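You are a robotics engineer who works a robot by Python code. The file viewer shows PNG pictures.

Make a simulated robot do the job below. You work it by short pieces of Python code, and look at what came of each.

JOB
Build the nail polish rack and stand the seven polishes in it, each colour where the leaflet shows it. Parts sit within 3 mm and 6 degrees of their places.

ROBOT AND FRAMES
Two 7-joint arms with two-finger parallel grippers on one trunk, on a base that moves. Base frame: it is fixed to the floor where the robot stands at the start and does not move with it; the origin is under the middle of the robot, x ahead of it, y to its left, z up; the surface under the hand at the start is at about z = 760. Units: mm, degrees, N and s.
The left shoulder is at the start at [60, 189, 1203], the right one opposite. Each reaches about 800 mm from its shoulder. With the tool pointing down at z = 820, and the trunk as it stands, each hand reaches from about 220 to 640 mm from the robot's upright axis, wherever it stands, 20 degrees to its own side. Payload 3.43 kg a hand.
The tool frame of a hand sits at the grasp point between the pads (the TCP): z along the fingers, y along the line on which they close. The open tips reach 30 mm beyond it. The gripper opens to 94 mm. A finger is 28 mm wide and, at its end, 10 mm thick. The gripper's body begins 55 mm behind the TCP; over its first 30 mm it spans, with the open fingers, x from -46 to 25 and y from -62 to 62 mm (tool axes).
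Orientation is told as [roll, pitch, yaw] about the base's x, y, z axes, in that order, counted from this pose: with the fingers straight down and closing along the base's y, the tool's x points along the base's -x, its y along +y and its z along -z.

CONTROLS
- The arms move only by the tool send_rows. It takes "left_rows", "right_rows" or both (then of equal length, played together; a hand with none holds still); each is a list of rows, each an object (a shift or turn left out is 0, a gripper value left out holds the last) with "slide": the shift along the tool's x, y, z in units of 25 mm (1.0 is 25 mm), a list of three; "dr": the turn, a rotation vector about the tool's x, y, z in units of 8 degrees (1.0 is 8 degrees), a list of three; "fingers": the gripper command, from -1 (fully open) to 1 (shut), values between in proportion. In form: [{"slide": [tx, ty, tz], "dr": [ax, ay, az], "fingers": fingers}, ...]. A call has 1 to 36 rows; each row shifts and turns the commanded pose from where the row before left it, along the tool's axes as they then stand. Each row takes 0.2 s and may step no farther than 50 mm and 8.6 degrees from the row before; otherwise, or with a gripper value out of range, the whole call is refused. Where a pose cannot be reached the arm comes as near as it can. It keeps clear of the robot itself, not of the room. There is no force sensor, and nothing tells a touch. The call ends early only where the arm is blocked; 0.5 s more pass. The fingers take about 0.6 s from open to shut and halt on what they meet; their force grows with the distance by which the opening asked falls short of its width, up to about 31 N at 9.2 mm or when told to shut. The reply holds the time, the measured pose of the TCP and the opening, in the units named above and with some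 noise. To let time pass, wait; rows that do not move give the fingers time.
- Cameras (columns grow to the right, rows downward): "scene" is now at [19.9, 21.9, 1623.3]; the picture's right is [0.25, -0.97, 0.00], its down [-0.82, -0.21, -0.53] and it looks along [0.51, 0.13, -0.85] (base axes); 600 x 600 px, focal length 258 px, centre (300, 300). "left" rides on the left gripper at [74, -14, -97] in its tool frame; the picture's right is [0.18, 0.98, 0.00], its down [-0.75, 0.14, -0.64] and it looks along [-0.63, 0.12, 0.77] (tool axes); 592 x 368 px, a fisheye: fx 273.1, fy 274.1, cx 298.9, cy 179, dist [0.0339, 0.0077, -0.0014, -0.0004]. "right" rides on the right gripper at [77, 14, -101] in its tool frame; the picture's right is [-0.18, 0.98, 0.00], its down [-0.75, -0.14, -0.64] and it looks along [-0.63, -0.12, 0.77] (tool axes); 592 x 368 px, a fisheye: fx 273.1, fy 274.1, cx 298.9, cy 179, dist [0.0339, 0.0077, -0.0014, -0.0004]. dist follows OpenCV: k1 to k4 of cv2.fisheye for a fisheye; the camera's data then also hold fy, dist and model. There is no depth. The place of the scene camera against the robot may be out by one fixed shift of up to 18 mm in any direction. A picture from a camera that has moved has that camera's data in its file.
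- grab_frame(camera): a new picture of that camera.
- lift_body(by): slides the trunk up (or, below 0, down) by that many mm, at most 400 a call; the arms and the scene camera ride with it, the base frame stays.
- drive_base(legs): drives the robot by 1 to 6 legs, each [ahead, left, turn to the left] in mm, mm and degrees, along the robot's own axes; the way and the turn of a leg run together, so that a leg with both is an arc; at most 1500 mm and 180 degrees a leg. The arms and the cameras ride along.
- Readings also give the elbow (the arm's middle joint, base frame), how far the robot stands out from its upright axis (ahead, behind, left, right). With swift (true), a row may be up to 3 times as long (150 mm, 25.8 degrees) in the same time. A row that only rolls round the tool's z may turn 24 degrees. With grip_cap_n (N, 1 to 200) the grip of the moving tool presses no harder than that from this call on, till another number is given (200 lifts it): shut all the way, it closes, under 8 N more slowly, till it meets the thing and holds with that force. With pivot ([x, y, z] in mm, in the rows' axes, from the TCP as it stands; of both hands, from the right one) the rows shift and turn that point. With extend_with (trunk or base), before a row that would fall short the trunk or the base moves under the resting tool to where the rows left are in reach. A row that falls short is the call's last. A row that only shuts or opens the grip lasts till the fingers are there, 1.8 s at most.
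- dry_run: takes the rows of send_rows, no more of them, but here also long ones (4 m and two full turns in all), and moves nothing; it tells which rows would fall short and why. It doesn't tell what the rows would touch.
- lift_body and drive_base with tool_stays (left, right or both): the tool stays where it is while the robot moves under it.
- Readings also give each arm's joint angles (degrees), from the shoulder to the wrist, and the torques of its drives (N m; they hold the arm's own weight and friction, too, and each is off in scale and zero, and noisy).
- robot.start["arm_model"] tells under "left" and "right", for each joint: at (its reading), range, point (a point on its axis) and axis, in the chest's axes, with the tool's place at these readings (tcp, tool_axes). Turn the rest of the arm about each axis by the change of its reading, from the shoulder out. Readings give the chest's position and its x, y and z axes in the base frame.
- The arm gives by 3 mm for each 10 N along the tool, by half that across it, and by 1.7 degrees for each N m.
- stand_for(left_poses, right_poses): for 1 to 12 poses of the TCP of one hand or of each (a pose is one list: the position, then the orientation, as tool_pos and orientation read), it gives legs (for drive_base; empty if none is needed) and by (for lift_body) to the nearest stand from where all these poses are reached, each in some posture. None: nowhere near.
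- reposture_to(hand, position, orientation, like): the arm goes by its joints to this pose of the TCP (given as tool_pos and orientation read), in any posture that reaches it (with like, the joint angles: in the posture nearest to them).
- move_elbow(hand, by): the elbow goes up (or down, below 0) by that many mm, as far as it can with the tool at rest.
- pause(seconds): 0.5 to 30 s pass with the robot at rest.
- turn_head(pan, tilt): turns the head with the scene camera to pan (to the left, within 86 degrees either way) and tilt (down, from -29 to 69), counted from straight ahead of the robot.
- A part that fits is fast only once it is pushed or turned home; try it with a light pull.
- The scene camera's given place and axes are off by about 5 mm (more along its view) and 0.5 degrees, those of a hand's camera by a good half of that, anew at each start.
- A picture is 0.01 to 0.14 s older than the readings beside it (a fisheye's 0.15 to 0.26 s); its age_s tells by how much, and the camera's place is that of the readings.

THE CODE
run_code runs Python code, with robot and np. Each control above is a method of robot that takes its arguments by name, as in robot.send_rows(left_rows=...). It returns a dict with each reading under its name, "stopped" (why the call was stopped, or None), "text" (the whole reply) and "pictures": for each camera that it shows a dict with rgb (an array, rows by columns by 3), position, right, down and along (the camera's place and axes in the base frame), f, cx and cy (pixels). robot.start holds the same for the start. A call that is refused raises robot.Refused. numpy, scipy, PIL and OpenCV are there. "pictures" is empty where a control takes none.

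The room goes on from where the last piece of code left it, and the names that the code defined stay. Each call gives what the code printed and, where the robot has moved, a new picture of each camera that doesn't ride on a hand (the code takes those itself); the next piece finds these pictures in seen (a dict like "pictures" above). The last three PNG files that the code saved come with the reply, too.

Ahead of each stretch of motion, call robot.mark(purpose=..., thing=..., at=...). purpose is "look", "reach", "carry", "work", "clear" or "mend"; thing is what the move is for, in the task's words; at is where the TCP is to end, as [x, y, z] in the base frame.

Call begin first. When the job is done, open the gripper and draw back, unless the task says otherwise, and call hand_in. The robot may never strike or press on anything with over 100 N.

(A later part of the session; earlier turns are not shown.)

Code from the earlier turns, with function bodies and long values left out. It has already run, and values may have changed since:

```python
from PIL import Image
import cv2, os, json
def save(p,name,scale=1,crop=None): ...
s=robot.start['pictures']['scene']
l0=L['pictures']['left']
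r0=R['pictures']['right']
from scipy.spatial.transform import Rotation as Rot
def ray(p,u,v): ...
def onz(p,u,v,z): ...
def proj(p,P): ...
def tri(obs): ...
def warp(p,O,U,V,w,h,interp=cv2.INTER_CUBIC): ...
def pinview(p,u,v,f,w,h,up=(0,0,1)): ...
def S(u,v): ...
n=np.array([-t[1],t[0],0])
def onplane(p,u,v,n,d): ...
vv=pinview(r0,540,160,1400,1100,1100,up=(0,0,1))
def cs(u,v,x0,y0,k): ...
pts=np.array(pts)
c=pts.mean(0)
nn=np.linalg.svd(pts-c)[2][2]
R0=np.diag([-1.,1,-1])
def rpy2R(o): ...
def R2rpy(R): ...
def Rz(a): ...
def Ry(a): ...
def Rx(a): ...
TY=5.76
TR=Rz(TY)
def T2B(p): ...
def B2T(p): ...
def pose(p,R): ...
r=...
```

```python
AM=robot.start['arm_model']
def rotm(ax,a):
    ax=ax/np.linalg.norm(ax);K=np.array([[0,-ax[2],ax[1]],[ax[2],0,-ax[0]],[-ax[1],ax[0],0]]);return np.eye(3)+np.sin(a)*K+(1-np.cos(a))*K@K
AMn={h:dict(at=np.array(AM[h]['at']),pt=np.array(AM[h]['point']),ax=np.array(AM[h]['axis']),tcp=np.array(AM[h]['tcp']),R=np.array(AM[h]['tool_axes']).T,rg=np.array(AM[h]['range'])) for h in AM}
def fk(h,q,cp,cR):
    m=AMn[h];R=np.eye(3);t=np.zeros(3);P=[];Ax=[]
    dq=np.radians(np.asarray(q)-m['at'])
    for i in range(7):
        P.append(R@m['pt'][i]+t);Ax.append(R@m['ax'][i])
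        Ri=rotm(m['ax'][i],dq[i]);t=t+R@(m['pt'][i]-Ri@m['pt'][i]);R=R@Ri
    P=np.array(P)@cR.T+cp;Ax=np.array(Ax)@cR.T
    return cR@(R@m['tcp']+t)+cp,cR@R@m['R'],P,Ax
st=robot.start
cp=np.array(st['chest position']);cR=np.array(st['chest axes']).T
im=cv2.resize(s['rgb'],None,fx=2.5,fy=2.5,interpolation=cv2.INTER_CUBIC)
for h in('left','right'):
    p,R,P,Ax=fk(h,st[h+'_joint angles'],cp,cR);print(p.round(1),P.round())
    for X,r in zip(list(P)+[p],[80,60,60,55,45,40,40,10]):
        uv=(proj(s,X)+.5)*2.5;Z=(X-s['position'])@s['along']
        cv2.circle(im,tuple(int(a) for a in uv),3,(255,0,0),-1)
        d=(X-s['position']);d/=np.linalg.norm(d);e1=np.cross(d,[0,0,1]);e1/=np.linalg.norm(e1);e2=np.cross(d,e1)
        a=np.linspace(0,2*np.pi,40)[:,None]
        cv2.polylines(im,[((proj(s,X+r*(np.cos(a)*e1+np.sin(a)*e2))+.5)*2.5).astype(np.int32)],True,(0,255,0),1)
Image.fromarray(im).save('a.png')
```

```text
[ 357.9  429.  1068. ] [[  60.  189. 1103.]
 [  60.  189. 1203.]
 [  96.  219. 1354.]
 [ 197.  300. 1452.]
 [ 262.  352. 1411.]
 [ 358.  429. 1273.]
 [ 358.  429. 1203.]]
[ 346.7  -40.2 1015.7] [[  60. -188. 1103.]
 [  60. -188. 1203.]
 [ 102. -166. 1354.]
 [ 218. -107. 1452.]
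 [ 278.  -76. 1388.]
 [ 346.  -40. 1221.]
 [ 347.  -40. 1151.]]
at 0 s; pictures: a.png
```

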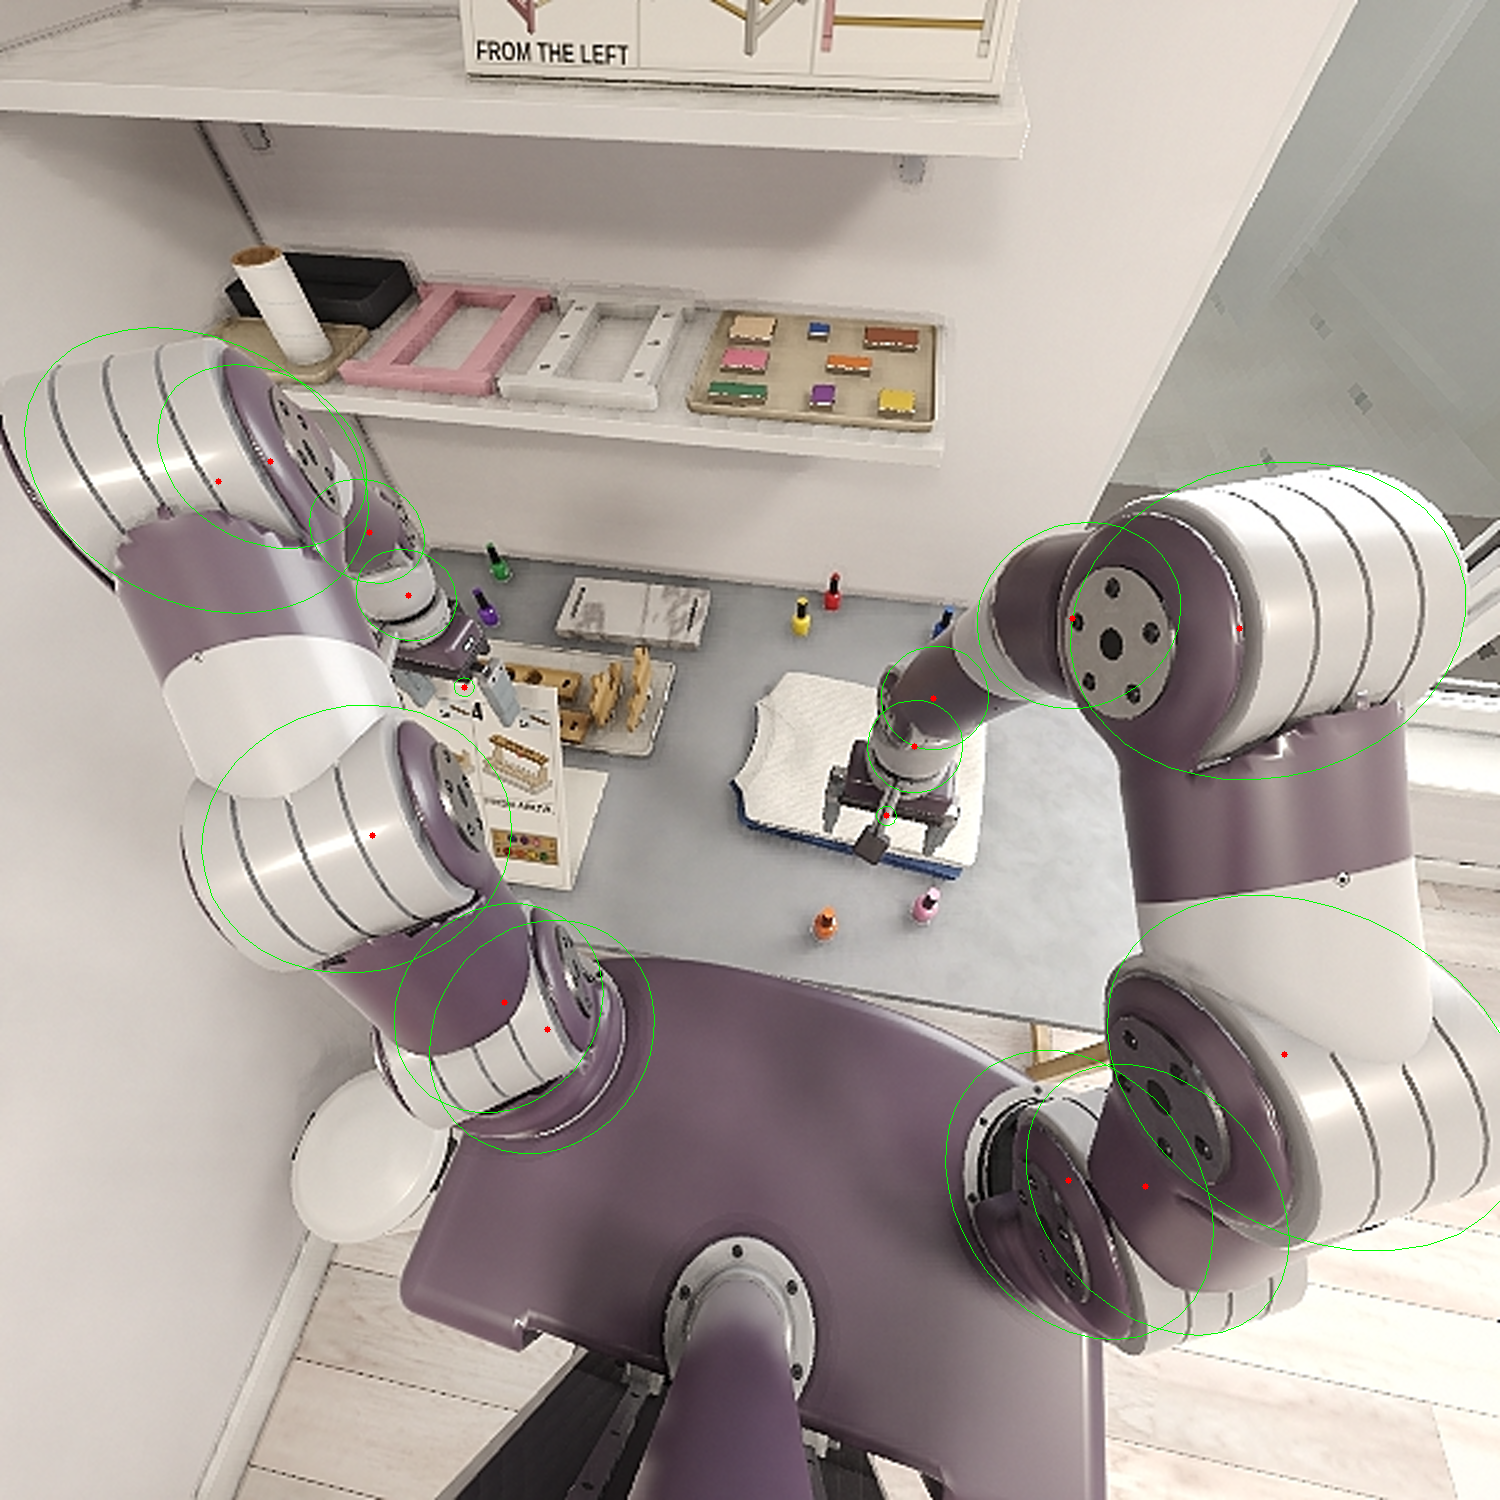

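```python
L2,L3,L4,LT=158.8,162.5,272.7,205.0
O3,O4=12.2,-7.35
RG=AMn['left']['rg']
def dv(a): a=np.radians(a);return np.array([np.sin(a),np.cos(a)])
def shoulder(h,stand):  # stand=(x,y,heading,zs) in the frame used
    return np.array([stand[0],stand[1],stand[3]])+Rz(stand[2])@np.array([58.6,187.5 if h=='left' else -190.2,0.5])
def ik(h,p,R,stand,q3,flip=False):
    Sh=shoulder(h,stand);W=p-LT*R[:,2];d=W-Sh
    az=np.degrees(np.arctan2(d[1],d[0]));r=np.hypot(d[0],d[1]);D=np.hypot(r,d[2])
    u=L2*dv(0)+L3*dv(q3+O3);U=np.linalg.norm(u);ua=np.degrees(np.arctan2(u[0],u[1]))
    c=(U*U+D*D-L4*L4)/(2*U*D)
    if abs(c)>1: return None
    ang=np.degrees(np.arctan2(r,d[2]))-np.degrees(np.arccos(c));q2=ang-ua
    e=U*dv(ang);f=np.array([r,d[2]])-e;al=np.degrees(np.arctan2(f[0],f[1]))-O4
    if al<-60: al+=360
    q4=al-q2-q3
    M=(Rz(az)@Ry(al)).T@R
    b=np.degrees(np.arccos(np.clip(M[2,2],-1,1)));a=np.degrees(np.arctan2(M[1,2],M[0,2]));g=np.degrees(np.arctan2(M[2,1],-M[2,0]))
    if flip: a+=180;g+=180;b=-b
    w=lambda x:(x+180)%360-180
    sg=1 if h=='left' else -1
    q=np.array([sg*w(az-stand[2]),q2,q3,q4,-sg*w(a),b,-sg*w(g)])
    hd=np.array([np.cos(np.radians(az)),np.sin(np.radians(az)),0]);up=np.array([0,0,1.])
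    to=lambda v:Sh+hd*v[0]+up*v[1]
    J3=to(L2*dv(q2));J4=to(e);J5=W-185*(hd*dv(al)[0]+up*dv(al)[1])
    return q,np.array([Sh,J3,J4,J5,W])
def margin(q): return float(np.min(np.minimum(q-RG[:,0],RG[:,1]-q)))
def boxd(P,lo,hi):
    d=np.maximum(np.maximum(np.array(lo)-P,P-np.array(hi)),0);return np.linalg.norm(d,axis=-1)
def segd(P,a,b):
    a=np.array(a,float);b=np.array(b,float);tt=np.clip((P-a)@(b-a)/((b-a)@(b-a)),0,1);return np.linalg.norm(P-a-tt[:,None]*(b-a),axis=1)
def leafd(P):
    Q=P.copy();Q[:,1]=0
    d=np.minimum(segd(Q,[295,0,760],[440,0,1045]),segd(Q,[440,0,1000],[484,0,760]))
    return np.hypot(d,np.maximum(np.maximum(305-P[:,1],P[:,1]-700),0))
OBS=dict(shelf=lambda P:boxd(P,[648,-90,1203],[930,800,1300]),up=lambda P:boxd(P,[620,-90,1430],[930,800,1700]),leaf=leafd,wall=lambda P:918-P[:,0],lwall=lambda P:785-P[:,1])
def spheres(J,p,R):
    C=[];r=[]
    for a,b,ra,rb in[(0,1,62,62),(1,2,62,60),(2,3,60,44),(3,4,44,40)]:
        for k in np.linspace(0,1,7): C.append(J[a]*(1-k)+J[b]*k);r.append(ra*(1-k)+rb*k)
    for loc,rr in[((0,0,-170),38),((0,0,-135),40),((-10,35,-85),38),((-10,-35,-85),38),((76,-14,-100),24)]:
        C.append(p+R@np.array(loc,float));r.append(rr)
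    return np.array(C),np.array(r)
def clear(J,p,R):
    C,r=spheres(J,p,R);return {k:round(float(np.min(f(C)-r))) for k,f in OBS.items()}
def tilt(yaw,th,camfar=False):  # fingers lean by th toward azimuth yaw
    return Rz(yaw)@Ry(-th)@R0@(Rz(180) if camfar else np.eye(3))
print(ik('left',np.array(st['left_tool_pos']),R0,(1.1,1.8,0,1202.4),23.5)[0].round(1),ik('right',np.array(st['right_tool_pos']),R0,(1.1,1.8,0,1202.4),23.3)[0].round(1))
def scan(nm,p,R,stand,flip=False,h='left',q3s=(-12,0,15,30,45,60,75,90)):
    p=np.array(p,float);out=[]
    for q3 in q3s:
        r=ik(h,p,R,stand,q3,flip)
        if r is None or margin(r[0])<0: continue
        c=clear(r[1],p,R);k=min(c,key=c.get)
        out.append(f"{q3}:{k}{c[k]}(J4 {r[0][3]:.0f},{r[0][4]:.0f},{r[0][5]:.0f},{r[0][6]:.0f})")
    print(nm,' '.join(out))
def allscan(stand):
    print('STAND',stand,shoulder('left',stand).round())
    scan('pickRev',[580,325,830],tilt(0,-22),stand)
    scan('placeL',[835,454,865],tilt(0,22,1),stand)
    scan('pick2',[635,281,830],tilt(0,22,1),stand)
    scan('placeR',[835,244,865],tilt(0,22,1),stand)
    scan('board1',[560,480,808],tilt(90,22,1),stand,True)
    scan('board2',[635,480,808],tilt(90,22,1),stand,True)
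    scan('lowB',[780,349,870],tilt(90,22,1),stand,True)
    scan('upB',[840,349,915],tilt(90,22,1),stand,True)
    scan('green',[870,628,820],tilt(40,45,0),stand)
    scan('purple',[758,605,820],tilt(40,35,0),stand)
    scan('blue',[845,-194,820],tilt(-30,35,0),stand)
    scan('upperhole',[840,349,950],tilt(10,35,0),stand)
    scan('orange',[285,-41,820],tilt(-80,0,0),stand)
allscan((124,90,-45,1030))
print(B2T(onz(s,145,462,350)),B2T(onz(s,413,430,0)))
```

```text
[ 38.8  17.6  23.5  97.6  -0.   41.3 -38.8] [-27.2  17.8  23.3 113.9   0.   24.9  27.2]
STAND (124, 90, -45, 1030) [ 298.  181. 1030.]
pickRev -12:shelf25(J4 119,-11,47,-13) 0:shelf26(J4 112,-11,47,-13) 15:shelf30(J4 104,-11,49,-13) 30:shelf38(J4 94,-10,52,-14)
placeL -12:shelf10(J4 71,17,39,138) 0:shelf11(J4 64,17,40,138) 15:shelf17(J4 54,17,42,139) 30:wall26(J4 40,16,45,140) 45:wall26(J4 22,14,52,142)
pick2 -12:shelf74(J4 144,146,14,14) 0:shelf75(J4 138,144,13,15) 15:leaf75(J4 130,139,12,20) 30:leaf72(J4 121,128,10,32) 45:leaf68(J4 111,102,8,58) 60:leaf64(J4 101,65,9,96) 75:leaf58(J4 90,38,13,123)
placeR -12:shelf-24(J4 97,8,22,165) 0:shelf-22(J4 90,8,22,166) 15:shelf-17(J4 81,7,24,166) 30:shelf-8(J4 70,7,26,167) 45:shelf4(J4 57,6,30,168) 60:shelf21(J4 42,5,36,169) 75:wall26(J4 23,4,43,170)
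board1 -12:leaf25(J4 129,94,-17,133) 0:leaf25(J4 123,95,-17,132) 15:leaf25(J4 114,101,-17,126) 30:leaf25(J4 105,109,-18,117) 45:leaf25(J4 94,120,-19,106) 60:leaf25(J4 83,130,-22,95) 75:leaf25(J4 71,139,-26,85) 90:leaf25(J4 57,147,-31,77)
board2 -12:leaf44(J4 114,125,-22,108) 0:shelf46(J4 108,126,-23,107) 15:shelf50(J4 99,128,-24,104) 30:shelf58(J4 89,133,-25,99) 45:shelf68(J4 78,138,-28,93) 60:shelf81(J4 65,143,-32,87) 75:leaf61(J4 50,148,-36,81) 90:leaf35(J4 33,152,-42,76)
lowB -12:shelf-23(J4 88,150,-48,99) 0:shelf-22(J4 82,151,-49,99) 15:shelf-17(J4 72,151,-50,98) 30:shelf-8(J4 61,152,-53,96) 45:shelf6(J4 47,154,-57,94) 60:shelf26(J4 29,155,-62,91) 75:shelf56(J4 4,157,-71,86)
upB -12:shelf-21(J4 62,156,-66,90) 0:shelf-19(J4 55,156,-66,90) 15:shelf-10(J4 43,157,-68,89) 30:wall5(J4 27,157,-73,87)
green -12:leaf-49(J4 40,-5,20,7) 0:leaf-48(J4 32,-5,21,6) 15:leaf-48(J4 10,-4,29,5)
purple -12:leaf1(J4 81,12,9,-14) 0:leaf14(J4 75,11,10,-14) 15:leaf27(J4 65,10,11,-12) 30:leaf31(J4 53,7,15,-10) 45:leaf23(J4 38,6,19,-8) 60:leaf-3(J4 17,4,27,-6)
blue -12:wall53(J4 65,-10,19,14) 0:wall53(J4 58,-9,19,13) 15:wall53(J4 47,-8,21,12) 30:wall53(J4 33,-7,26,11) 45:wall53(J4 10,-6,34,9)
upperhole -12:shelf-28(J4 98,19,16,-25) 0:shelf-27(J4 92,18,17,-25) 15:shelf-24(J4 83,17,18,-23) 30:shelf-19(J4 72,15,21,-21) 45:shelf-11(J4 60,13,25,-19) 60:shelf0(J4 45,10,30,-17) 75:shelf13(J4 26,9,37,-14)
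orange 15:leaf110(J4 142,-0,4,13) 30:leaf110(J4 133,-0,8,13) 45:leaf110(J4 124,-0,13,13) 60:leaf110(J4 115,-0,19,13)
[-76.65768714 658.00017738 350.        ] [ 268.87538333 -588.18833526    0.        ]
at 0 s; pictures: none, as the robot has not moved
```

```python
def standfor(sn,sm,hd,zs):
    o=Rz(hd)@np.array([58.6,187.5,0]);return (round(sn-o[0]),round(sm-o[1]),hd,zs)
for sh in [(230,150,1000),(270,130,1000),(270,130,960),(230,100,1000)]:
    allscan(standfor(sh[0],sh[1],-45,sh[2]))
```

```text
STAND (56, 59, -45, 1000) [ 230.  150. 1000.]
pickRev 
placeL 
pick2 -12:leaf63(J4 127,57,10,103) 0:leaf62(J4 121,55,10,105) 15:leaf61(J4 112,48,11,112) 30:leaf59(J4 103,39,13,121) 45:leaf55(J4 92,31,16,130) 60:leaf50(J4 81,24,20,137) 75:leaf44(J4 68,19,25,143) 90:leaf37(J4 54,15,32,147)
placeR -12:wall26(J4 69,6,40,166) 0:wall26(J4 63,6,40,166) 15:wall26(J4 52,6,42,167) 30:wall26(J4 38,5,46,167) 45:wall26(J4 19,5,53,168)
board1 -12:leaf25(J4 111,135,-25,93) 0:leaf25(J4 105,135,-25,92) 15:leaf25(J4 96,137,-26,90) 30:leaf25(J4 86,141,-28,86) 45:leaf25(J4 74,145,-31,82) 60:leaf23(J4 61,149,-35,77) 75:leaf11(J4 46,153,-40,72) 90:leaf-5(J4 28,156,-47,67)
board2 -12:leaf45(J4 93,146,-35,85) 0:leaf53(J4 86,147,-35,84) 15:leaf56(J4 77,148,-37,83) 30:leaf51(J4 66,150,-39,80) 45:leaf35(J4 53,152,-43,77) 60:leaf14(J4 36,155,-48,74) 75:leaf-13(J4 15,157,-55,70)
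lowB -12:shelf43(J4 55,156,-67,86) 0:shelf45(J4 47,157,-67,86) 15:shelf54(J4 35,157,-70,85) 30:leaf50(J4 15,158,-76,82)
upB 
green 
purple -12:leaf-49(J4 45,1,33,-2) 0:leaf-49(J4 37,1,34,-2) 15:leaf-53(J4 22,1,38,-1)
blue -12:wall53(J4 37,1,37,-1) 0:wall53(J4 28,1,38,-1)
upperhole -12:shelf7(J4 70,10,34,-17) 0:shelf8(J4 63,10,34,-16) 15:shelf12(J4 52,10,36,-16) 30:shelf19(J4 38,9,40,-15) 45:shelf29(J4 19,8,47,-13)
orange 15:leaf166(J4 147,-0,9,-6) 30:leaf166(J4 138,-0,13,-6) 45:leaf166(J4 129,-0,18,-6)
STAND (96, 39, -45, 1000) [ 270.  130. 1000.]
pickRev 
placeL 
pick2 -12:leaf67(J4 133,78,10,77) 0:leaf67(J4 127,76,10,79) 15:leaf66(J4 119,67,11,87) 30:leaf64(J4 109,55,12,100) 45:leaf61(J4 99,43,15,112) 60:leaf57(J4 88,33,19,123) 75:leaf52(J4 77,25,24,131)
placeR -12:shelf9(J4 84,9,33,160) 0:shelf10(J4 77,9,33,160) 15:shelf15(J4 67,9,35,161) 30:shelf25(J4 55,8,38,162) 45:wall26(J4 41,7,43,162) 60:wall26(J4 21,6,49,164)
board1 -12:leaf25(J4 116,129,-21,93) 0:leaf25(J4 109,130,-21,92) 15:leaf25(J4 101,133,-22,89) 30:leaf25(J4 91,138,-24,84) 45:leaf25(J4 80,143,-27,79) 60:leaf25(J4 67,148,-31,73) 75:leaf22(J4 53,152,-36,68) 90:leaf8(J4 36,156,-42,63)
board2 -12:leaf51(J4 100,143,-30,84) 0:leaf60(J4 93,144,-30,84) 15:leaf67(J4 84,145,-32,82) 30:leaf68(J4 73,147,-34,79) 45:leaf56(J4 61,150,-37,76) 60:leaf38(J4 46,153,-42,72) 75:leaf15(J4 28,156,-48,68)
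lowB -12:shelf12(J4 72,154,-57,88) 0:shelf14(J4 65,155,-57,88) 15:shelf20(J4 55,155,-59,87) 30:shelf32(J4 42,156,-62,85) 45:shelf51(J4 24,157,-68,82)
upB 
green 
purple -12:leaf-37(J4 56,7,27,-10) 0:leaf-30(J4 49,6,27,-10) 15:leaf-33(J4 37,6,30,-9) 30:leaf-50(J4 19,5,36,-8)
blue -12:wall53(J4 68,1,20,-2) 0:wall53(J4 61,1,21,-2) 15:wall53(J4 50,1,23,-2) 30:wall53(J4 36,1,27,-1) 45:wall53(J4 15,1,34,-1)
upperhole -12:shelf-7(J4 82,16,29,-26) 0:shelf-6(J4 75,16,29,-25) 15:shelf-2(J4 65,15,31,-24) 30:shelf4(J4 53,14,34,-23) 45:shelf14(J4 38,12,39,-21) 60:shelf27(J4 18,11,46,-19)
orange 30:leaf157(J4 144,-0,10,5) 45:leaf157(J4 135,-0,16,5)
STAND (96, 39, -45, 960) [270. 130. 960.]
pickRev 
placeL 
pick2 -12:leaf62(J4 132,46,14,109) 0:leaf61(J4 126,45,14,110) 15:leaf60(J4 118,41,15,115) 30:leaf58(J4 108,35,18,121) 45:leaf55(J4 98,29,21,127) 60:leaf50(J4 87,24,25,132)
placeR -12:wall26(J4 81,8,38,162) 0:wall26(J4 75,8,39,162) 15:wall26(J4 65,8,41,162) 30:wall26(J4 53,7,44,163) 45:wall26(J4 38,7,48,163)
board1 -12:leaf25(J4 115,140,-25,82) 0:leaf25(J4 109,140,-25,82) 15:leaf25(J4 100,142,-26,79) 30:leaf25(J4 90,145,-29,76) 45:leaf25(J4 79,149,-32,72) 60:leaf21(J4 67,152,-36,68) 75:leaf10(J4 52,155,-41,64) 90:leaf-7(J4 35,158,-47,60)
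board2 -12:leaf39(J4 99,148,-34,79) 0:leaf47(J4 93,148,-35,78) 15:leaf52(J4 83,149,-36,77) 30:leaf51(J4 73,151,-38,75) 45:leaf37(J4 60,153,-42,72) 60:leaf20(J4 45,156,-46,68) 75:leaf0(J4 27,158,-53,65)
lowB -12:shelf31(J4 69,156,-62,85) 0:shelf32(J4 63,156,-63,85) 15:shelf39(J4 52,156,-64,84) 30:shelf51(J4 38,157,-68,82) 45:wall65(J4 19,158,-74,80)
upB 
green 
purple -12:leaf-52(J4 56,6,31,-9) 0:leaf-51(J4 49,6,32,-9) 15:leaf-56(J4 37,5,34,-8) 30:leaf-53(J4 18,5,41,-8)
blue -12:wall53(J4 67,1,25,-1) 0:wall53(J4 61,1,25,-1) 15:wall53(J4 50,1,27,-1) 30:wall53(J4 36,1,31,-1) 45:wall53(J4 15,1,39,-1)
upperhole -12:shelf7(J4 77,14,35,-22) 0:shelf8(J4 71,13,36,-22) 15:shelf12(J4 61,13,37,-21) 30:shelf18(J4 48,12,41,-20) 45:shelf27(J4 32,11,46,-19) 60:shelf41(J4 9,10,54,-17)
orange 30:leaf146(J4 142,-0,24,5)
STAND (56, 9, -45, 1000) [ 230.  100. 1000.]
pickRev 
placeL 
pick2 -12:leaf63(J4 122,49,14,105) 0:leaf62(J4 115,47,14,106) 15:leaf61(J4 107,43,15,111) 30:leaf59(J4 97,37,17,117) 45:leaf57(J4 86,31,20,123) 60:leaf53(J4 74,26,25,129) 75:leaf48(J4 61,21,30,134) 90:leaf43(J4 46,18,36,138)
placeR -12:wall26(J4 64,8,43,160) 0:wall26(J4 57,8,44,160) 15:wall26(J4 46,8,46,160) 30:wall26(J4 31,7,50,161)
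board1 -12:leaf25(J4 102,142,-27,80) 0:leaf25(J4 96,143,-27,79) 15:leaf25(J4 86,144,-28,77) 30:leaf25(J4 76,147,-31,74) 45:leaf25(J4 64,150,-34,71) 60:leaf16(J4 49,154,-38,67) 75:leaf1(J4 32,157,-44,62) 90:leaf-20(J4 8,160,-52,58)
board2 -12:leaf47(J4 83,151,-38,75) 0:leaf50(J4 76,151,-38,75) 15:leaf45(J4 67,152,-40,73) 30:leaf34(J4 55,154,-42,71) 45:leaf19(J4 40,156,-47,68) 60:leaf-1(J4 20,158,-53,65)
lowB -12:shelf58(J4 45,158,-69,80) 0:shelf60(J4 38,158,-70,79) 15:wall65(J4 22,158,-74,78)
upB 
green 
purple 
blue -12:wall53(J4 56,7,27,-10) 0:wall53(J4 49,7,28,-10) 15:wall53(J4 36,6,30,-10) 30:wall53(J4 18,5,37,-9)
upperhole -12:shelf15(J4 60,13,39,-23) 0:shelf16(J4 53,13,40,-22) 15:shelf20(J4 42,13,42,-22) 30:shelf29(J4 25,12,47,-20)
orange
at 0 s; pictures: none, as the robot has not moved
```

```python
last=robot.start
CMD={}
def meas(h,r=None):
    r=r or last; return np.array(r[h+'_tool_pos'],float),rpy2R(r[h+'_orientation'])
def sync(h=None):
    for k in ([h] if h else ['left','right']): CMD[k]=meas(k)
sync()
def rang(A,B): return np.degrees(Rot.from_matrix(A.T@B).magnitude())
def slerp(A,B,f): return A@Rot.from_rotvec(Rot.from_matrix(A.T@B).as_rotvec()*f).as_matrix()
def sample(p0,Ra,wps,v=40,w=7.0,N=None,ease=True):
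    # wps: (p,R[,v]) in base frame
    Ps=[np.array(p0,float)];Rs=[Ra];c=[0]
    for wp in wps:
        p=np.array(wp[0],float);R=wp[1];vv_=wp[2] if len(wp)>2 else v
        c.append(c[-1]+max(np.linalg.norm(p-Ps[-1])/vv_,rang(Rs[-1],R)/w,1e-6));Ps.append(p);Rs.append(R)
    T=c[-1]
    if N is None: N=int(np.ceil(T+(1.0 if ease and T>1.5 else 0)))
    wt=np.ones(N)
    if ease and N>2: wt[0]=wt[-1]=0.5
    ss=np.cumsum(wt)/wt.sum()*T;out=[]
    for x in ss:
        i=min(max(np.searchsorted(c,x-1e-9),1),len(c)-1);f=(x-c[i-1])/(c[i]-c[i-1])
        out.append((Ps[i-1]*(1-f)+Ps[i]*f,slerp(Rs[i-1],Rs[i],f)))
    return out
def torows(p,R,poses,fing=None):
    rows=[]
    for q,Q in poses:
        r=dict(slide=[float(a) for a in R.T@(q-p)/25],dr=[float(a) for a in np.degrees(Rot.from_matrix(R.T@Q).as_rotvec())/8]);rows.append(r);p,R=q,Q
    if fing is not None: rows[0]['fingers']=float(fing)
    return rows
def fopen(mm): return 1-2*mm/94
def status(h='left'):
    p,R=meas(h);cp_,cR_=CMD[h]
    print(f"t {last['t']} stop {last['stopped']} | {h} T-pos {B2T(p).round(1)} err(T) {B2T(p-cp_).round(1)} rot {np.degrees(Rot.from_matrix(R@cR_.T).as_rotvec()).round(1)} gap {last[h+'_finger_gap']} q {last[h+'_joint angles']} chestz {last['chest position'][2]} clr {curclear(h)}")
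def curclear(h='left'):
    p,R,P,Ax=fk(h,last[h+'_joint angles'],np.array(last['chest position']),np.array(last['chest axes']).T)
    J=B2T(np.array([P[1],P[2],P[3],P[4],P[5]]));return clear(J,B2T(p),TR.T@R)
def curstand():
    c=B2T(last['chest position']);return (c[0],c[1],last['robot x, y, heading'][2]-TY,c[2])
Lp=sample(*CMD['left'],[((195,379,1150),Rz(45)@R0)],N=11)
Rp=sample(*CMD['right'],[((320,-230,1070),Rz(35)@R0),((250,-380,1080),Rz(70)@R0)],N=11)
lr=torows(*CMD['left'],Lp,fopen(34));rr=torows(*CMD['right'],Rp)
print(robot.dry_run(left_rows=lr,right_rows=rr)['text'])
print(T2B([124,90,0]))
```

```text
every row is in reach
[114.34137177 101.99044417   0.        ]
at 0 s; pictures: scene
```

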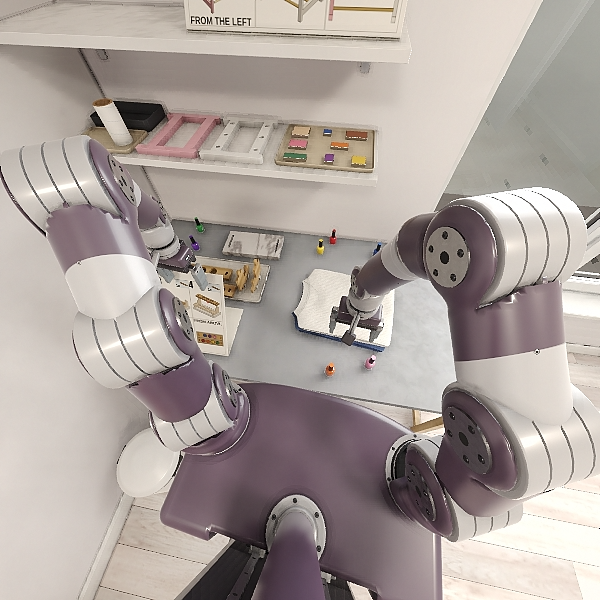

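```python
PIC={'l0':l0,'r0':r0,'s0':s}; PR={}
def grab(name,cam='left'):
    r=robot.grab_frame(camera=cam);p=r['pictures'][cam];PIC[name]=p
    if cam!='scene':
        p['tool']=meas(cam);p['cmd']=CMD[cam];p['gap']=last[cam+'_finger_gap'];p['hand']=cam
    return p
lr=torows(*CMD['left'],Lp)
robot.mark(purpose='reach',thing='side panel (hands clear of the leaflet for the drive)',at=[195,379,1150])
last=robot.send_rows(left_rows=lr,right_rows=rr)
CMD['left']=Lp[-1];CMD['right']=Rp[-1]
print(last['text']);status();status('right')
save(grab('l1'),'a.png',2);save(grab('r1','right'),'b.png',2)
```

```text
t: 2.7
left_tool_pos: [194.7, 375.9, 1151.8]
left_orientation: [-0.1, -0.2, 45.3]
left_finger_gap: 94.0
left_joint angles: [54.5, -14.4, 19.2, 127.9, 0.2, 47.1, -9.3]
left_joint torques: [0.73, -4.61, -7.09, -5.47, -0.12, 0.21, 0.15]
left_elbow: [66.2, 195.0, 1513.3]
right_tool_pos: [249.5, -379.9, 1077.4]
right_orientation: [0.2, -0.4, 70.0]
right_finger_gap: 94.2
right_joint angles: [45.7, 0.7, 23.7, 124.1, 0.6, 31.9, -116.3]
right_joint torques: [0.21, -7.99, -7.24, -2.6, 0.0, 0.08, 0.0]
right_elbow: [129.5, -259.4, 1495.8]
left joints allow a turn about the tool's z of: [160.0, -180.0]
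right joints allow a turn about the tool's z of: [280.0, -50.0]
trunk travel left (down, up): [-775.0, 215.0]
robot x, y, heading: [1.1, 2.1, 0.2]
stands out: [312.0, 230.0, 431.0, 476.0]
chest position: [0.5, -0.6, 1205.4]
chest axes: [[1.0, 0.0, -0.0002], [0.0, 1.0, 0.0002], [0.0002, -0.0002, 1.0]]
head pan, tilt: [14.5, 57.9]
t 2.7 stop None | left T-pos [ 231.4  354.5 1151.8] err(T) [-0.6 -3.1  1.8] rot [ 0.1 -0.2  0.3] gap 94.0 q [54.5, -14.4, 19.2, 127.9, 0.2, 47.1, -9.3] chestz 1205.4 clr {'shelf': 350, 'up': 357, 'leaf': 226, 'wall': 620, 'lwall': 360}
t 2.7 stop None | right T-pos [ 210.1 -403.  1077.4] err(T) [-0.5  0.1 -2.6] rot [0.4 0.1 0. ] gap 94.2 q [45.7, 0.7, 23.7, 124.1, 0.6, 31.9, -116.3] chestz 1205.4 clr {'shelf': 480, 'up': 484, 'leaf': 598, 'wall': 636, 'lwall': 919}
at 3 s; pictures: scene, a.png, b.png
```

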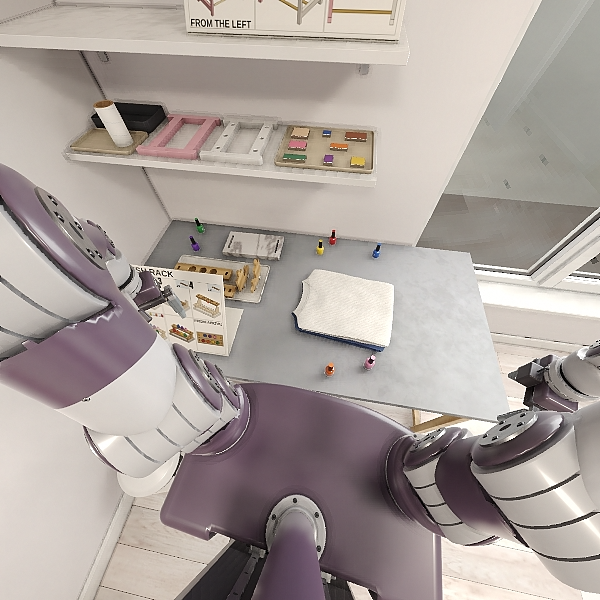

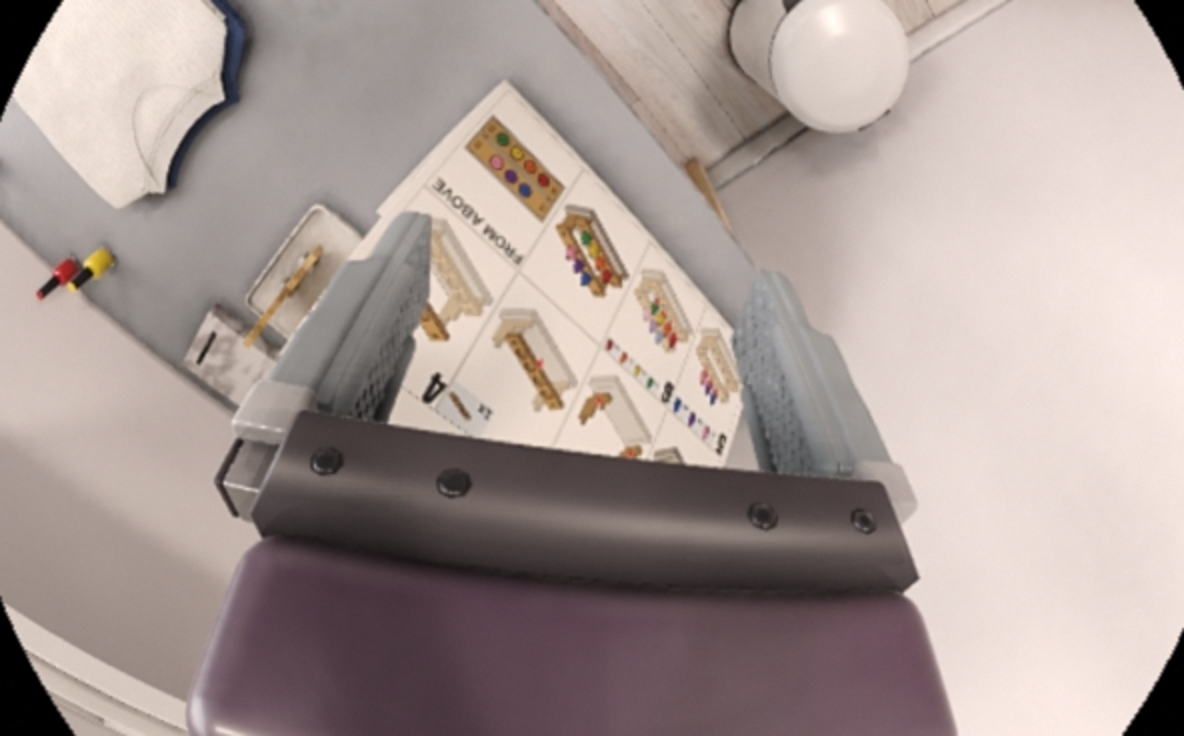

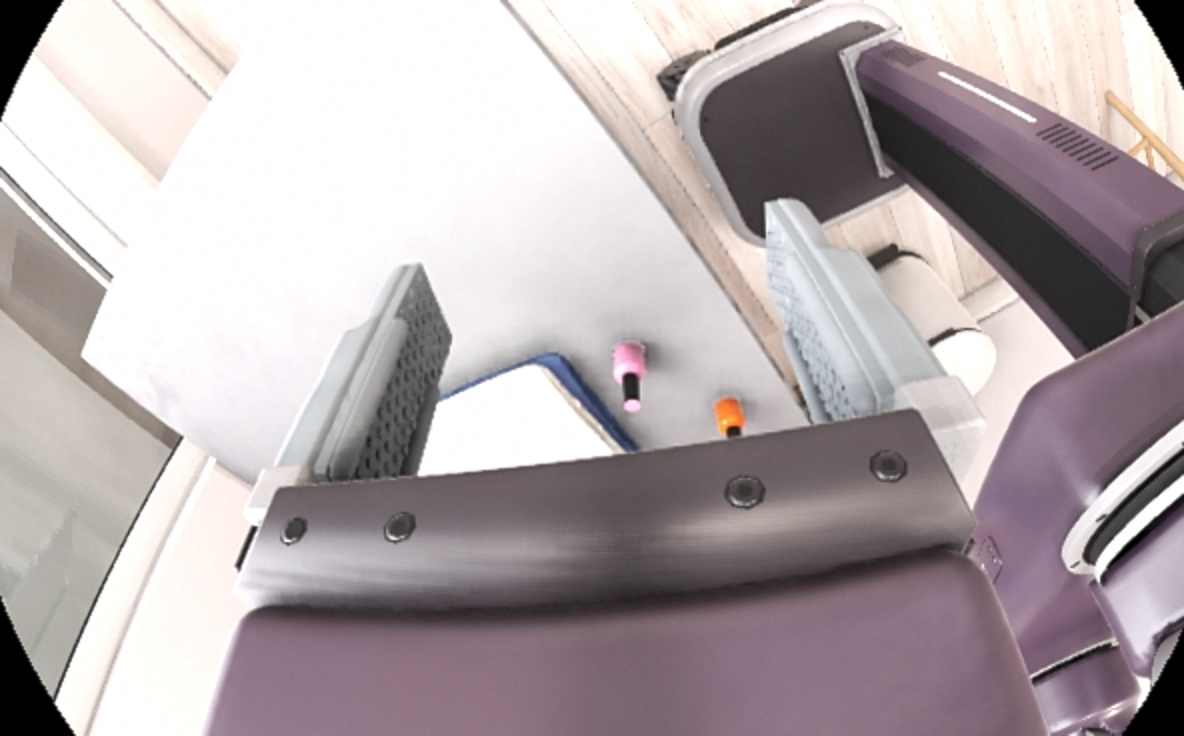

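```python
r1=PIC['r1'];l1=PIC['l1'];s1=PIC['s1']=seen['scene']
def h2(u,v,k=2): return (u/k-0.5,v/k-0.5)
for y in(-200,-230,-260):
    print(y,[onplane(r1,*h2(u,v),np.array([0,1,0]),y).round() for u,v in[(1030,388),(1080,358),(1184,305)]])
for x in (110,140): print(x,[onplane(r1,*h2(u,v),np.array([1,0,0]),x).round() for u,v in[(1030,388),(975,515)]])
for z in(200,250): print('base',z,[onz(r1,*h2(u,v),z).round() for u,v in[(680,100),(700,60),(755,243),(880,10)]])
print('table corner',tri([(r1,*h2(82,357)),(s1,471,252)]), 'pink cap',tri([(r1,*h2(633,405)),(r0,*h2(434,180))]))
print('leaflet corner',B2T(onz(l1,*h2(507,79),762)),B2T(onz(l1,*h2(377,214),762)))
save(s1,'a.png',5,(50,90,400,300))
save(pinview(l1,265,110,1200,1000,800,up=(1,0,0)),'b.png')
```

```text
-200 [array([  99., -200., 1015.]), array([  64., -200., 1012.]), array([ -13., -200., 1014.])]
-230 [array([ 112., -230., 1034.]), array([  82., -230., 1032.]), array([  14., -230., 1034.])]
-260 [array([ 126., -260., 1054.]), array([  99., -260., 1052.]), array([  40., -260., 1053.])]
110 [array([ 110., -225., 1031.]), array([110.,  26., 965.])]
140 [array([ 140., -292., 1075.]), array([ 140., -117., 1029.])]
base 200 [array([ 201., -175.,  200.]), array([ 136., -223.,  200.]), array([194., 163., 200.]), array([-204., -170.,  200.])]
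base 250 [array([ 201., -189.,  250.]), array([ 140., -235.,  250.]), array([195., 132., 250.]), array([-183., -185.,  250.])]
table corner (array([ 953.9, -505.9,  783. ]), [1.9, 1.9]) pink cap (array([ 359.3, -134.4,  832.6]), [0.6, 0.6])
leaflet corner [305.57120604 317.13634575 762.        ] [497.4628467  321.07677775 762.        ]
at 3 s; pictures: a.png, b.png
```

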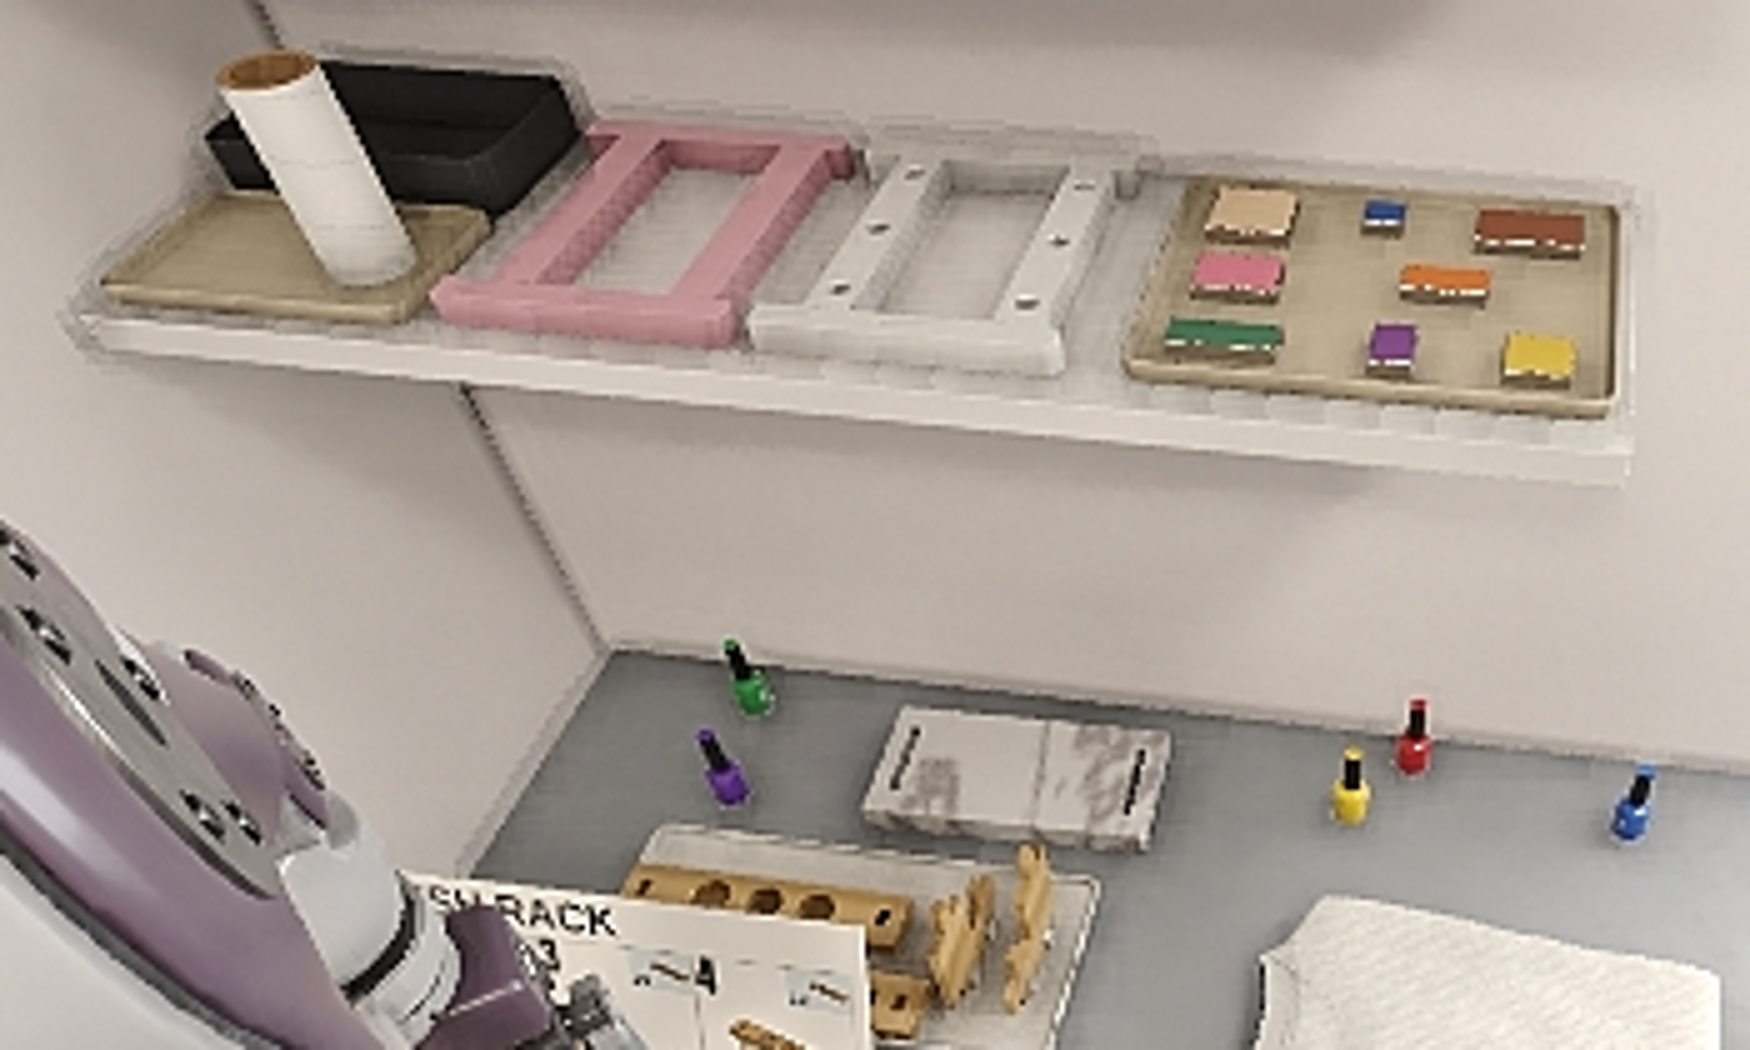

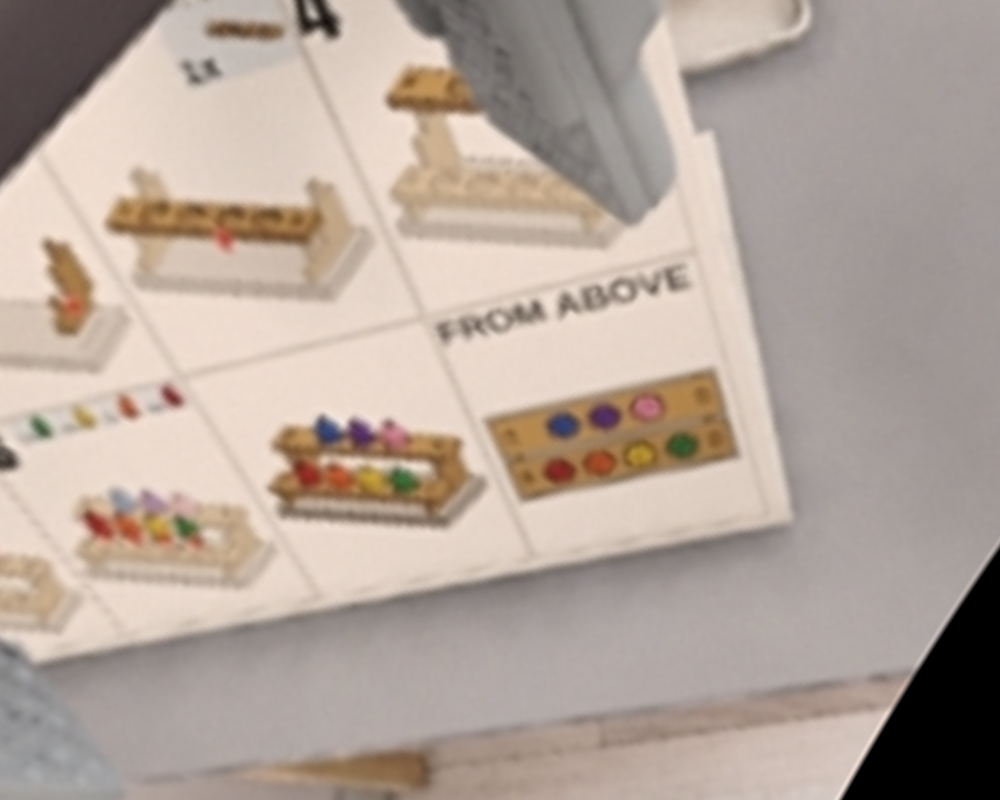

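```python
def leg_to(nT,mT,hT):
    x,y,h=last['robot x, y, heading'];g=T2B([nT,mT,0]);d=Rz(-h)@(g-np.array([x,y,0]));psi=np.radians(hT+TY-h)
    if abs(psi)<1e-4: V=np.eye(2)
    else: V=np.array([[np.sin(psi),-(1-np.cos(psi))],[1-np.cos(psi),np.sin(psi)]])/psi
    a=np.linalg.solve(V,d[:2]);return [float(a[0]),float(a[1]),float(np.degrees(psi))]
leg=leg_to(132,92,-45);print(leg)
robot.mark(purpose='reach',thing='side panel',at=[float(a) for a in T2B([538,222,1150])])
last=robot.drive_base(legs=[leg]);sync()
print(last['text']);status();print(curstand())
save(grab('l2'),'a.png',2)
```

```text
[81.33186762904381, 139.95895498239295, -39.44000000000001]
t: 5.1
left_tool_pos: [510.9, 270.3, 1152.1]
left_orientation: [0.0, -0.2, 5.7]
left_finger_gap: 94.0
left_joint angles: [54.4, -14.3, 19.3, 127.8, 0.1, 47.1, -9.2]
left_joint torques: [1.05, -5.45, -6.93, -5.03, 0.06, 0.03, 0.12]
left_elbow: [296.5, 212.1, 1518.2]
right_tool_pos: [69.2, -349.7, 1075.8]
right_orientation: [0.2, -0.3, 30.5]
right_finger_gap: 94.2
right_joint angles: [45.6, 0.6, 23.7, 124.1, 0.3, 31.8, -115.7]
right_joint torques: [0.51, -7.46, -7.21, -2.88, 0.11, 0.17, -0.05]
right_elbow: [56.7, -182.7, 1494.8]
trunk travel left (down, up): [-778.0, 212.0]
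robot x, y, heading: [122.4, 103.4, -39.3]
stands out: [312.0, 253.0, 430.0, 477.0]
chest position: [121.0, 102.9, 1205.0]
chest axes: [[0.7716, -0.6361, 0.0003], [0.6361, 0.7716, 0.0008], [-0.0008, -0.0004, 1.0]]
head pan, tilt: [14.5, 57.9]
t 5.1 stop None | left T-pos [ 535.4  217.7 1152.1] err(T) [0. 0. 0.] rot [0. 0. 0.] gap 94.0 q [54.4, -14.3, 19.3, 127.8, 0.1, 47.1, -9.2] chestz 1205.0 clr {'shelf': 66, 'up': 73, 'leaf': 182, 'wall': 336, 'lwall': 495}
(np.float64(130.7162935129273), np.float64(90.23669215037879), -45.059999999999995, np.float64(1205.0))
at 5 s; pictures: scene, a.png
```

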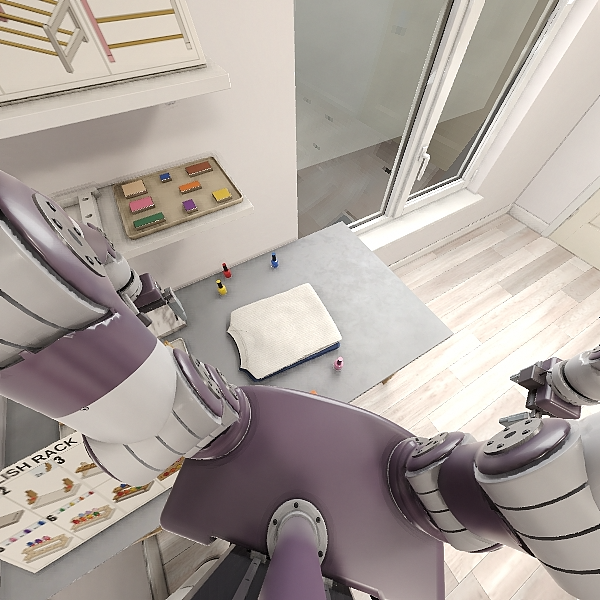

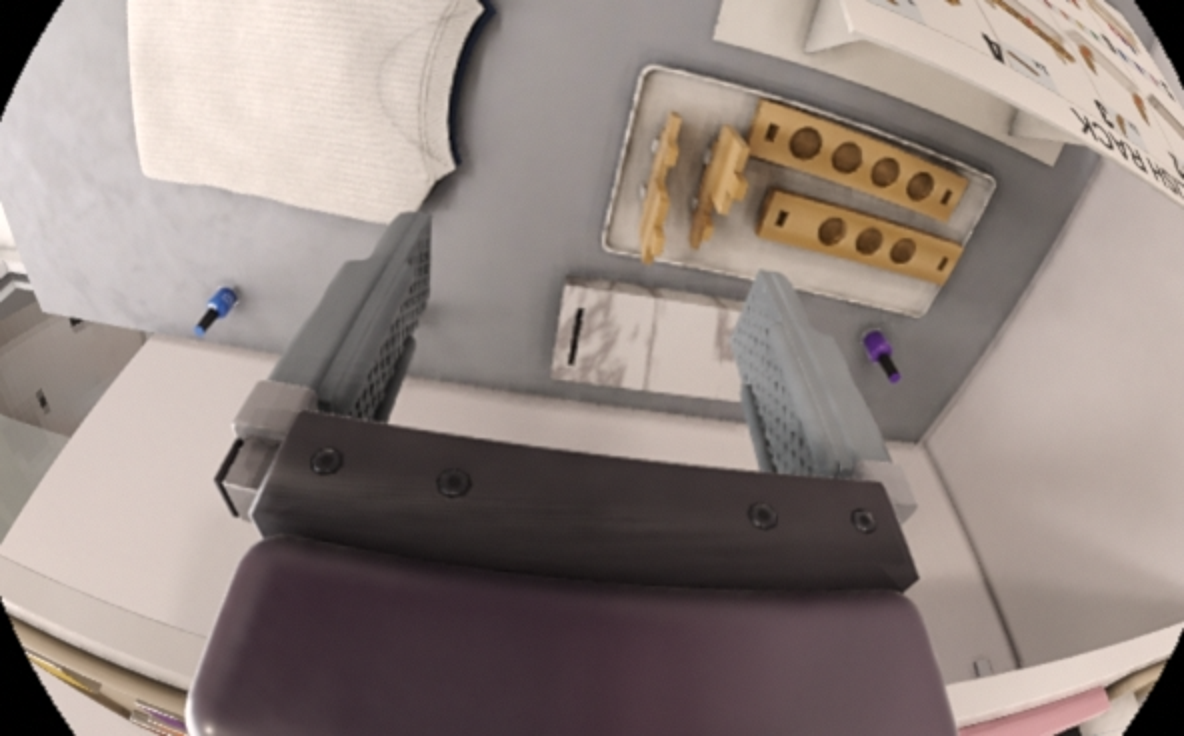

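```python
PIC['s2']=seen['scene']
robot.mark(purpose='reach',thing='side panel',at=[511,270,972])
last=robot.lift_body(by=-180);sync()
status();print(curstand())
save(grab('l3'),'a.png',2)
```

```text
t 7.8 stop None | left T-pos [536.6 217.9 971.7] err(T) [0. 0. 0.] rot [0. 0. 0.] gap 94.0 q [54.4, -14.1, 19.5, 127.9, 0.1, 46.6, -9.3] chestz 1027.9 clr {'shelf': 76, 'up': 199, 'leaf': 80, 'wall': 335, 'lwall': 495}
(np.float64(132.11926110818627), np.float64(90.1956808512852), -45.059999999999995, np.float64(1027.9))
at 8 s; pictures: scene, a.png
```

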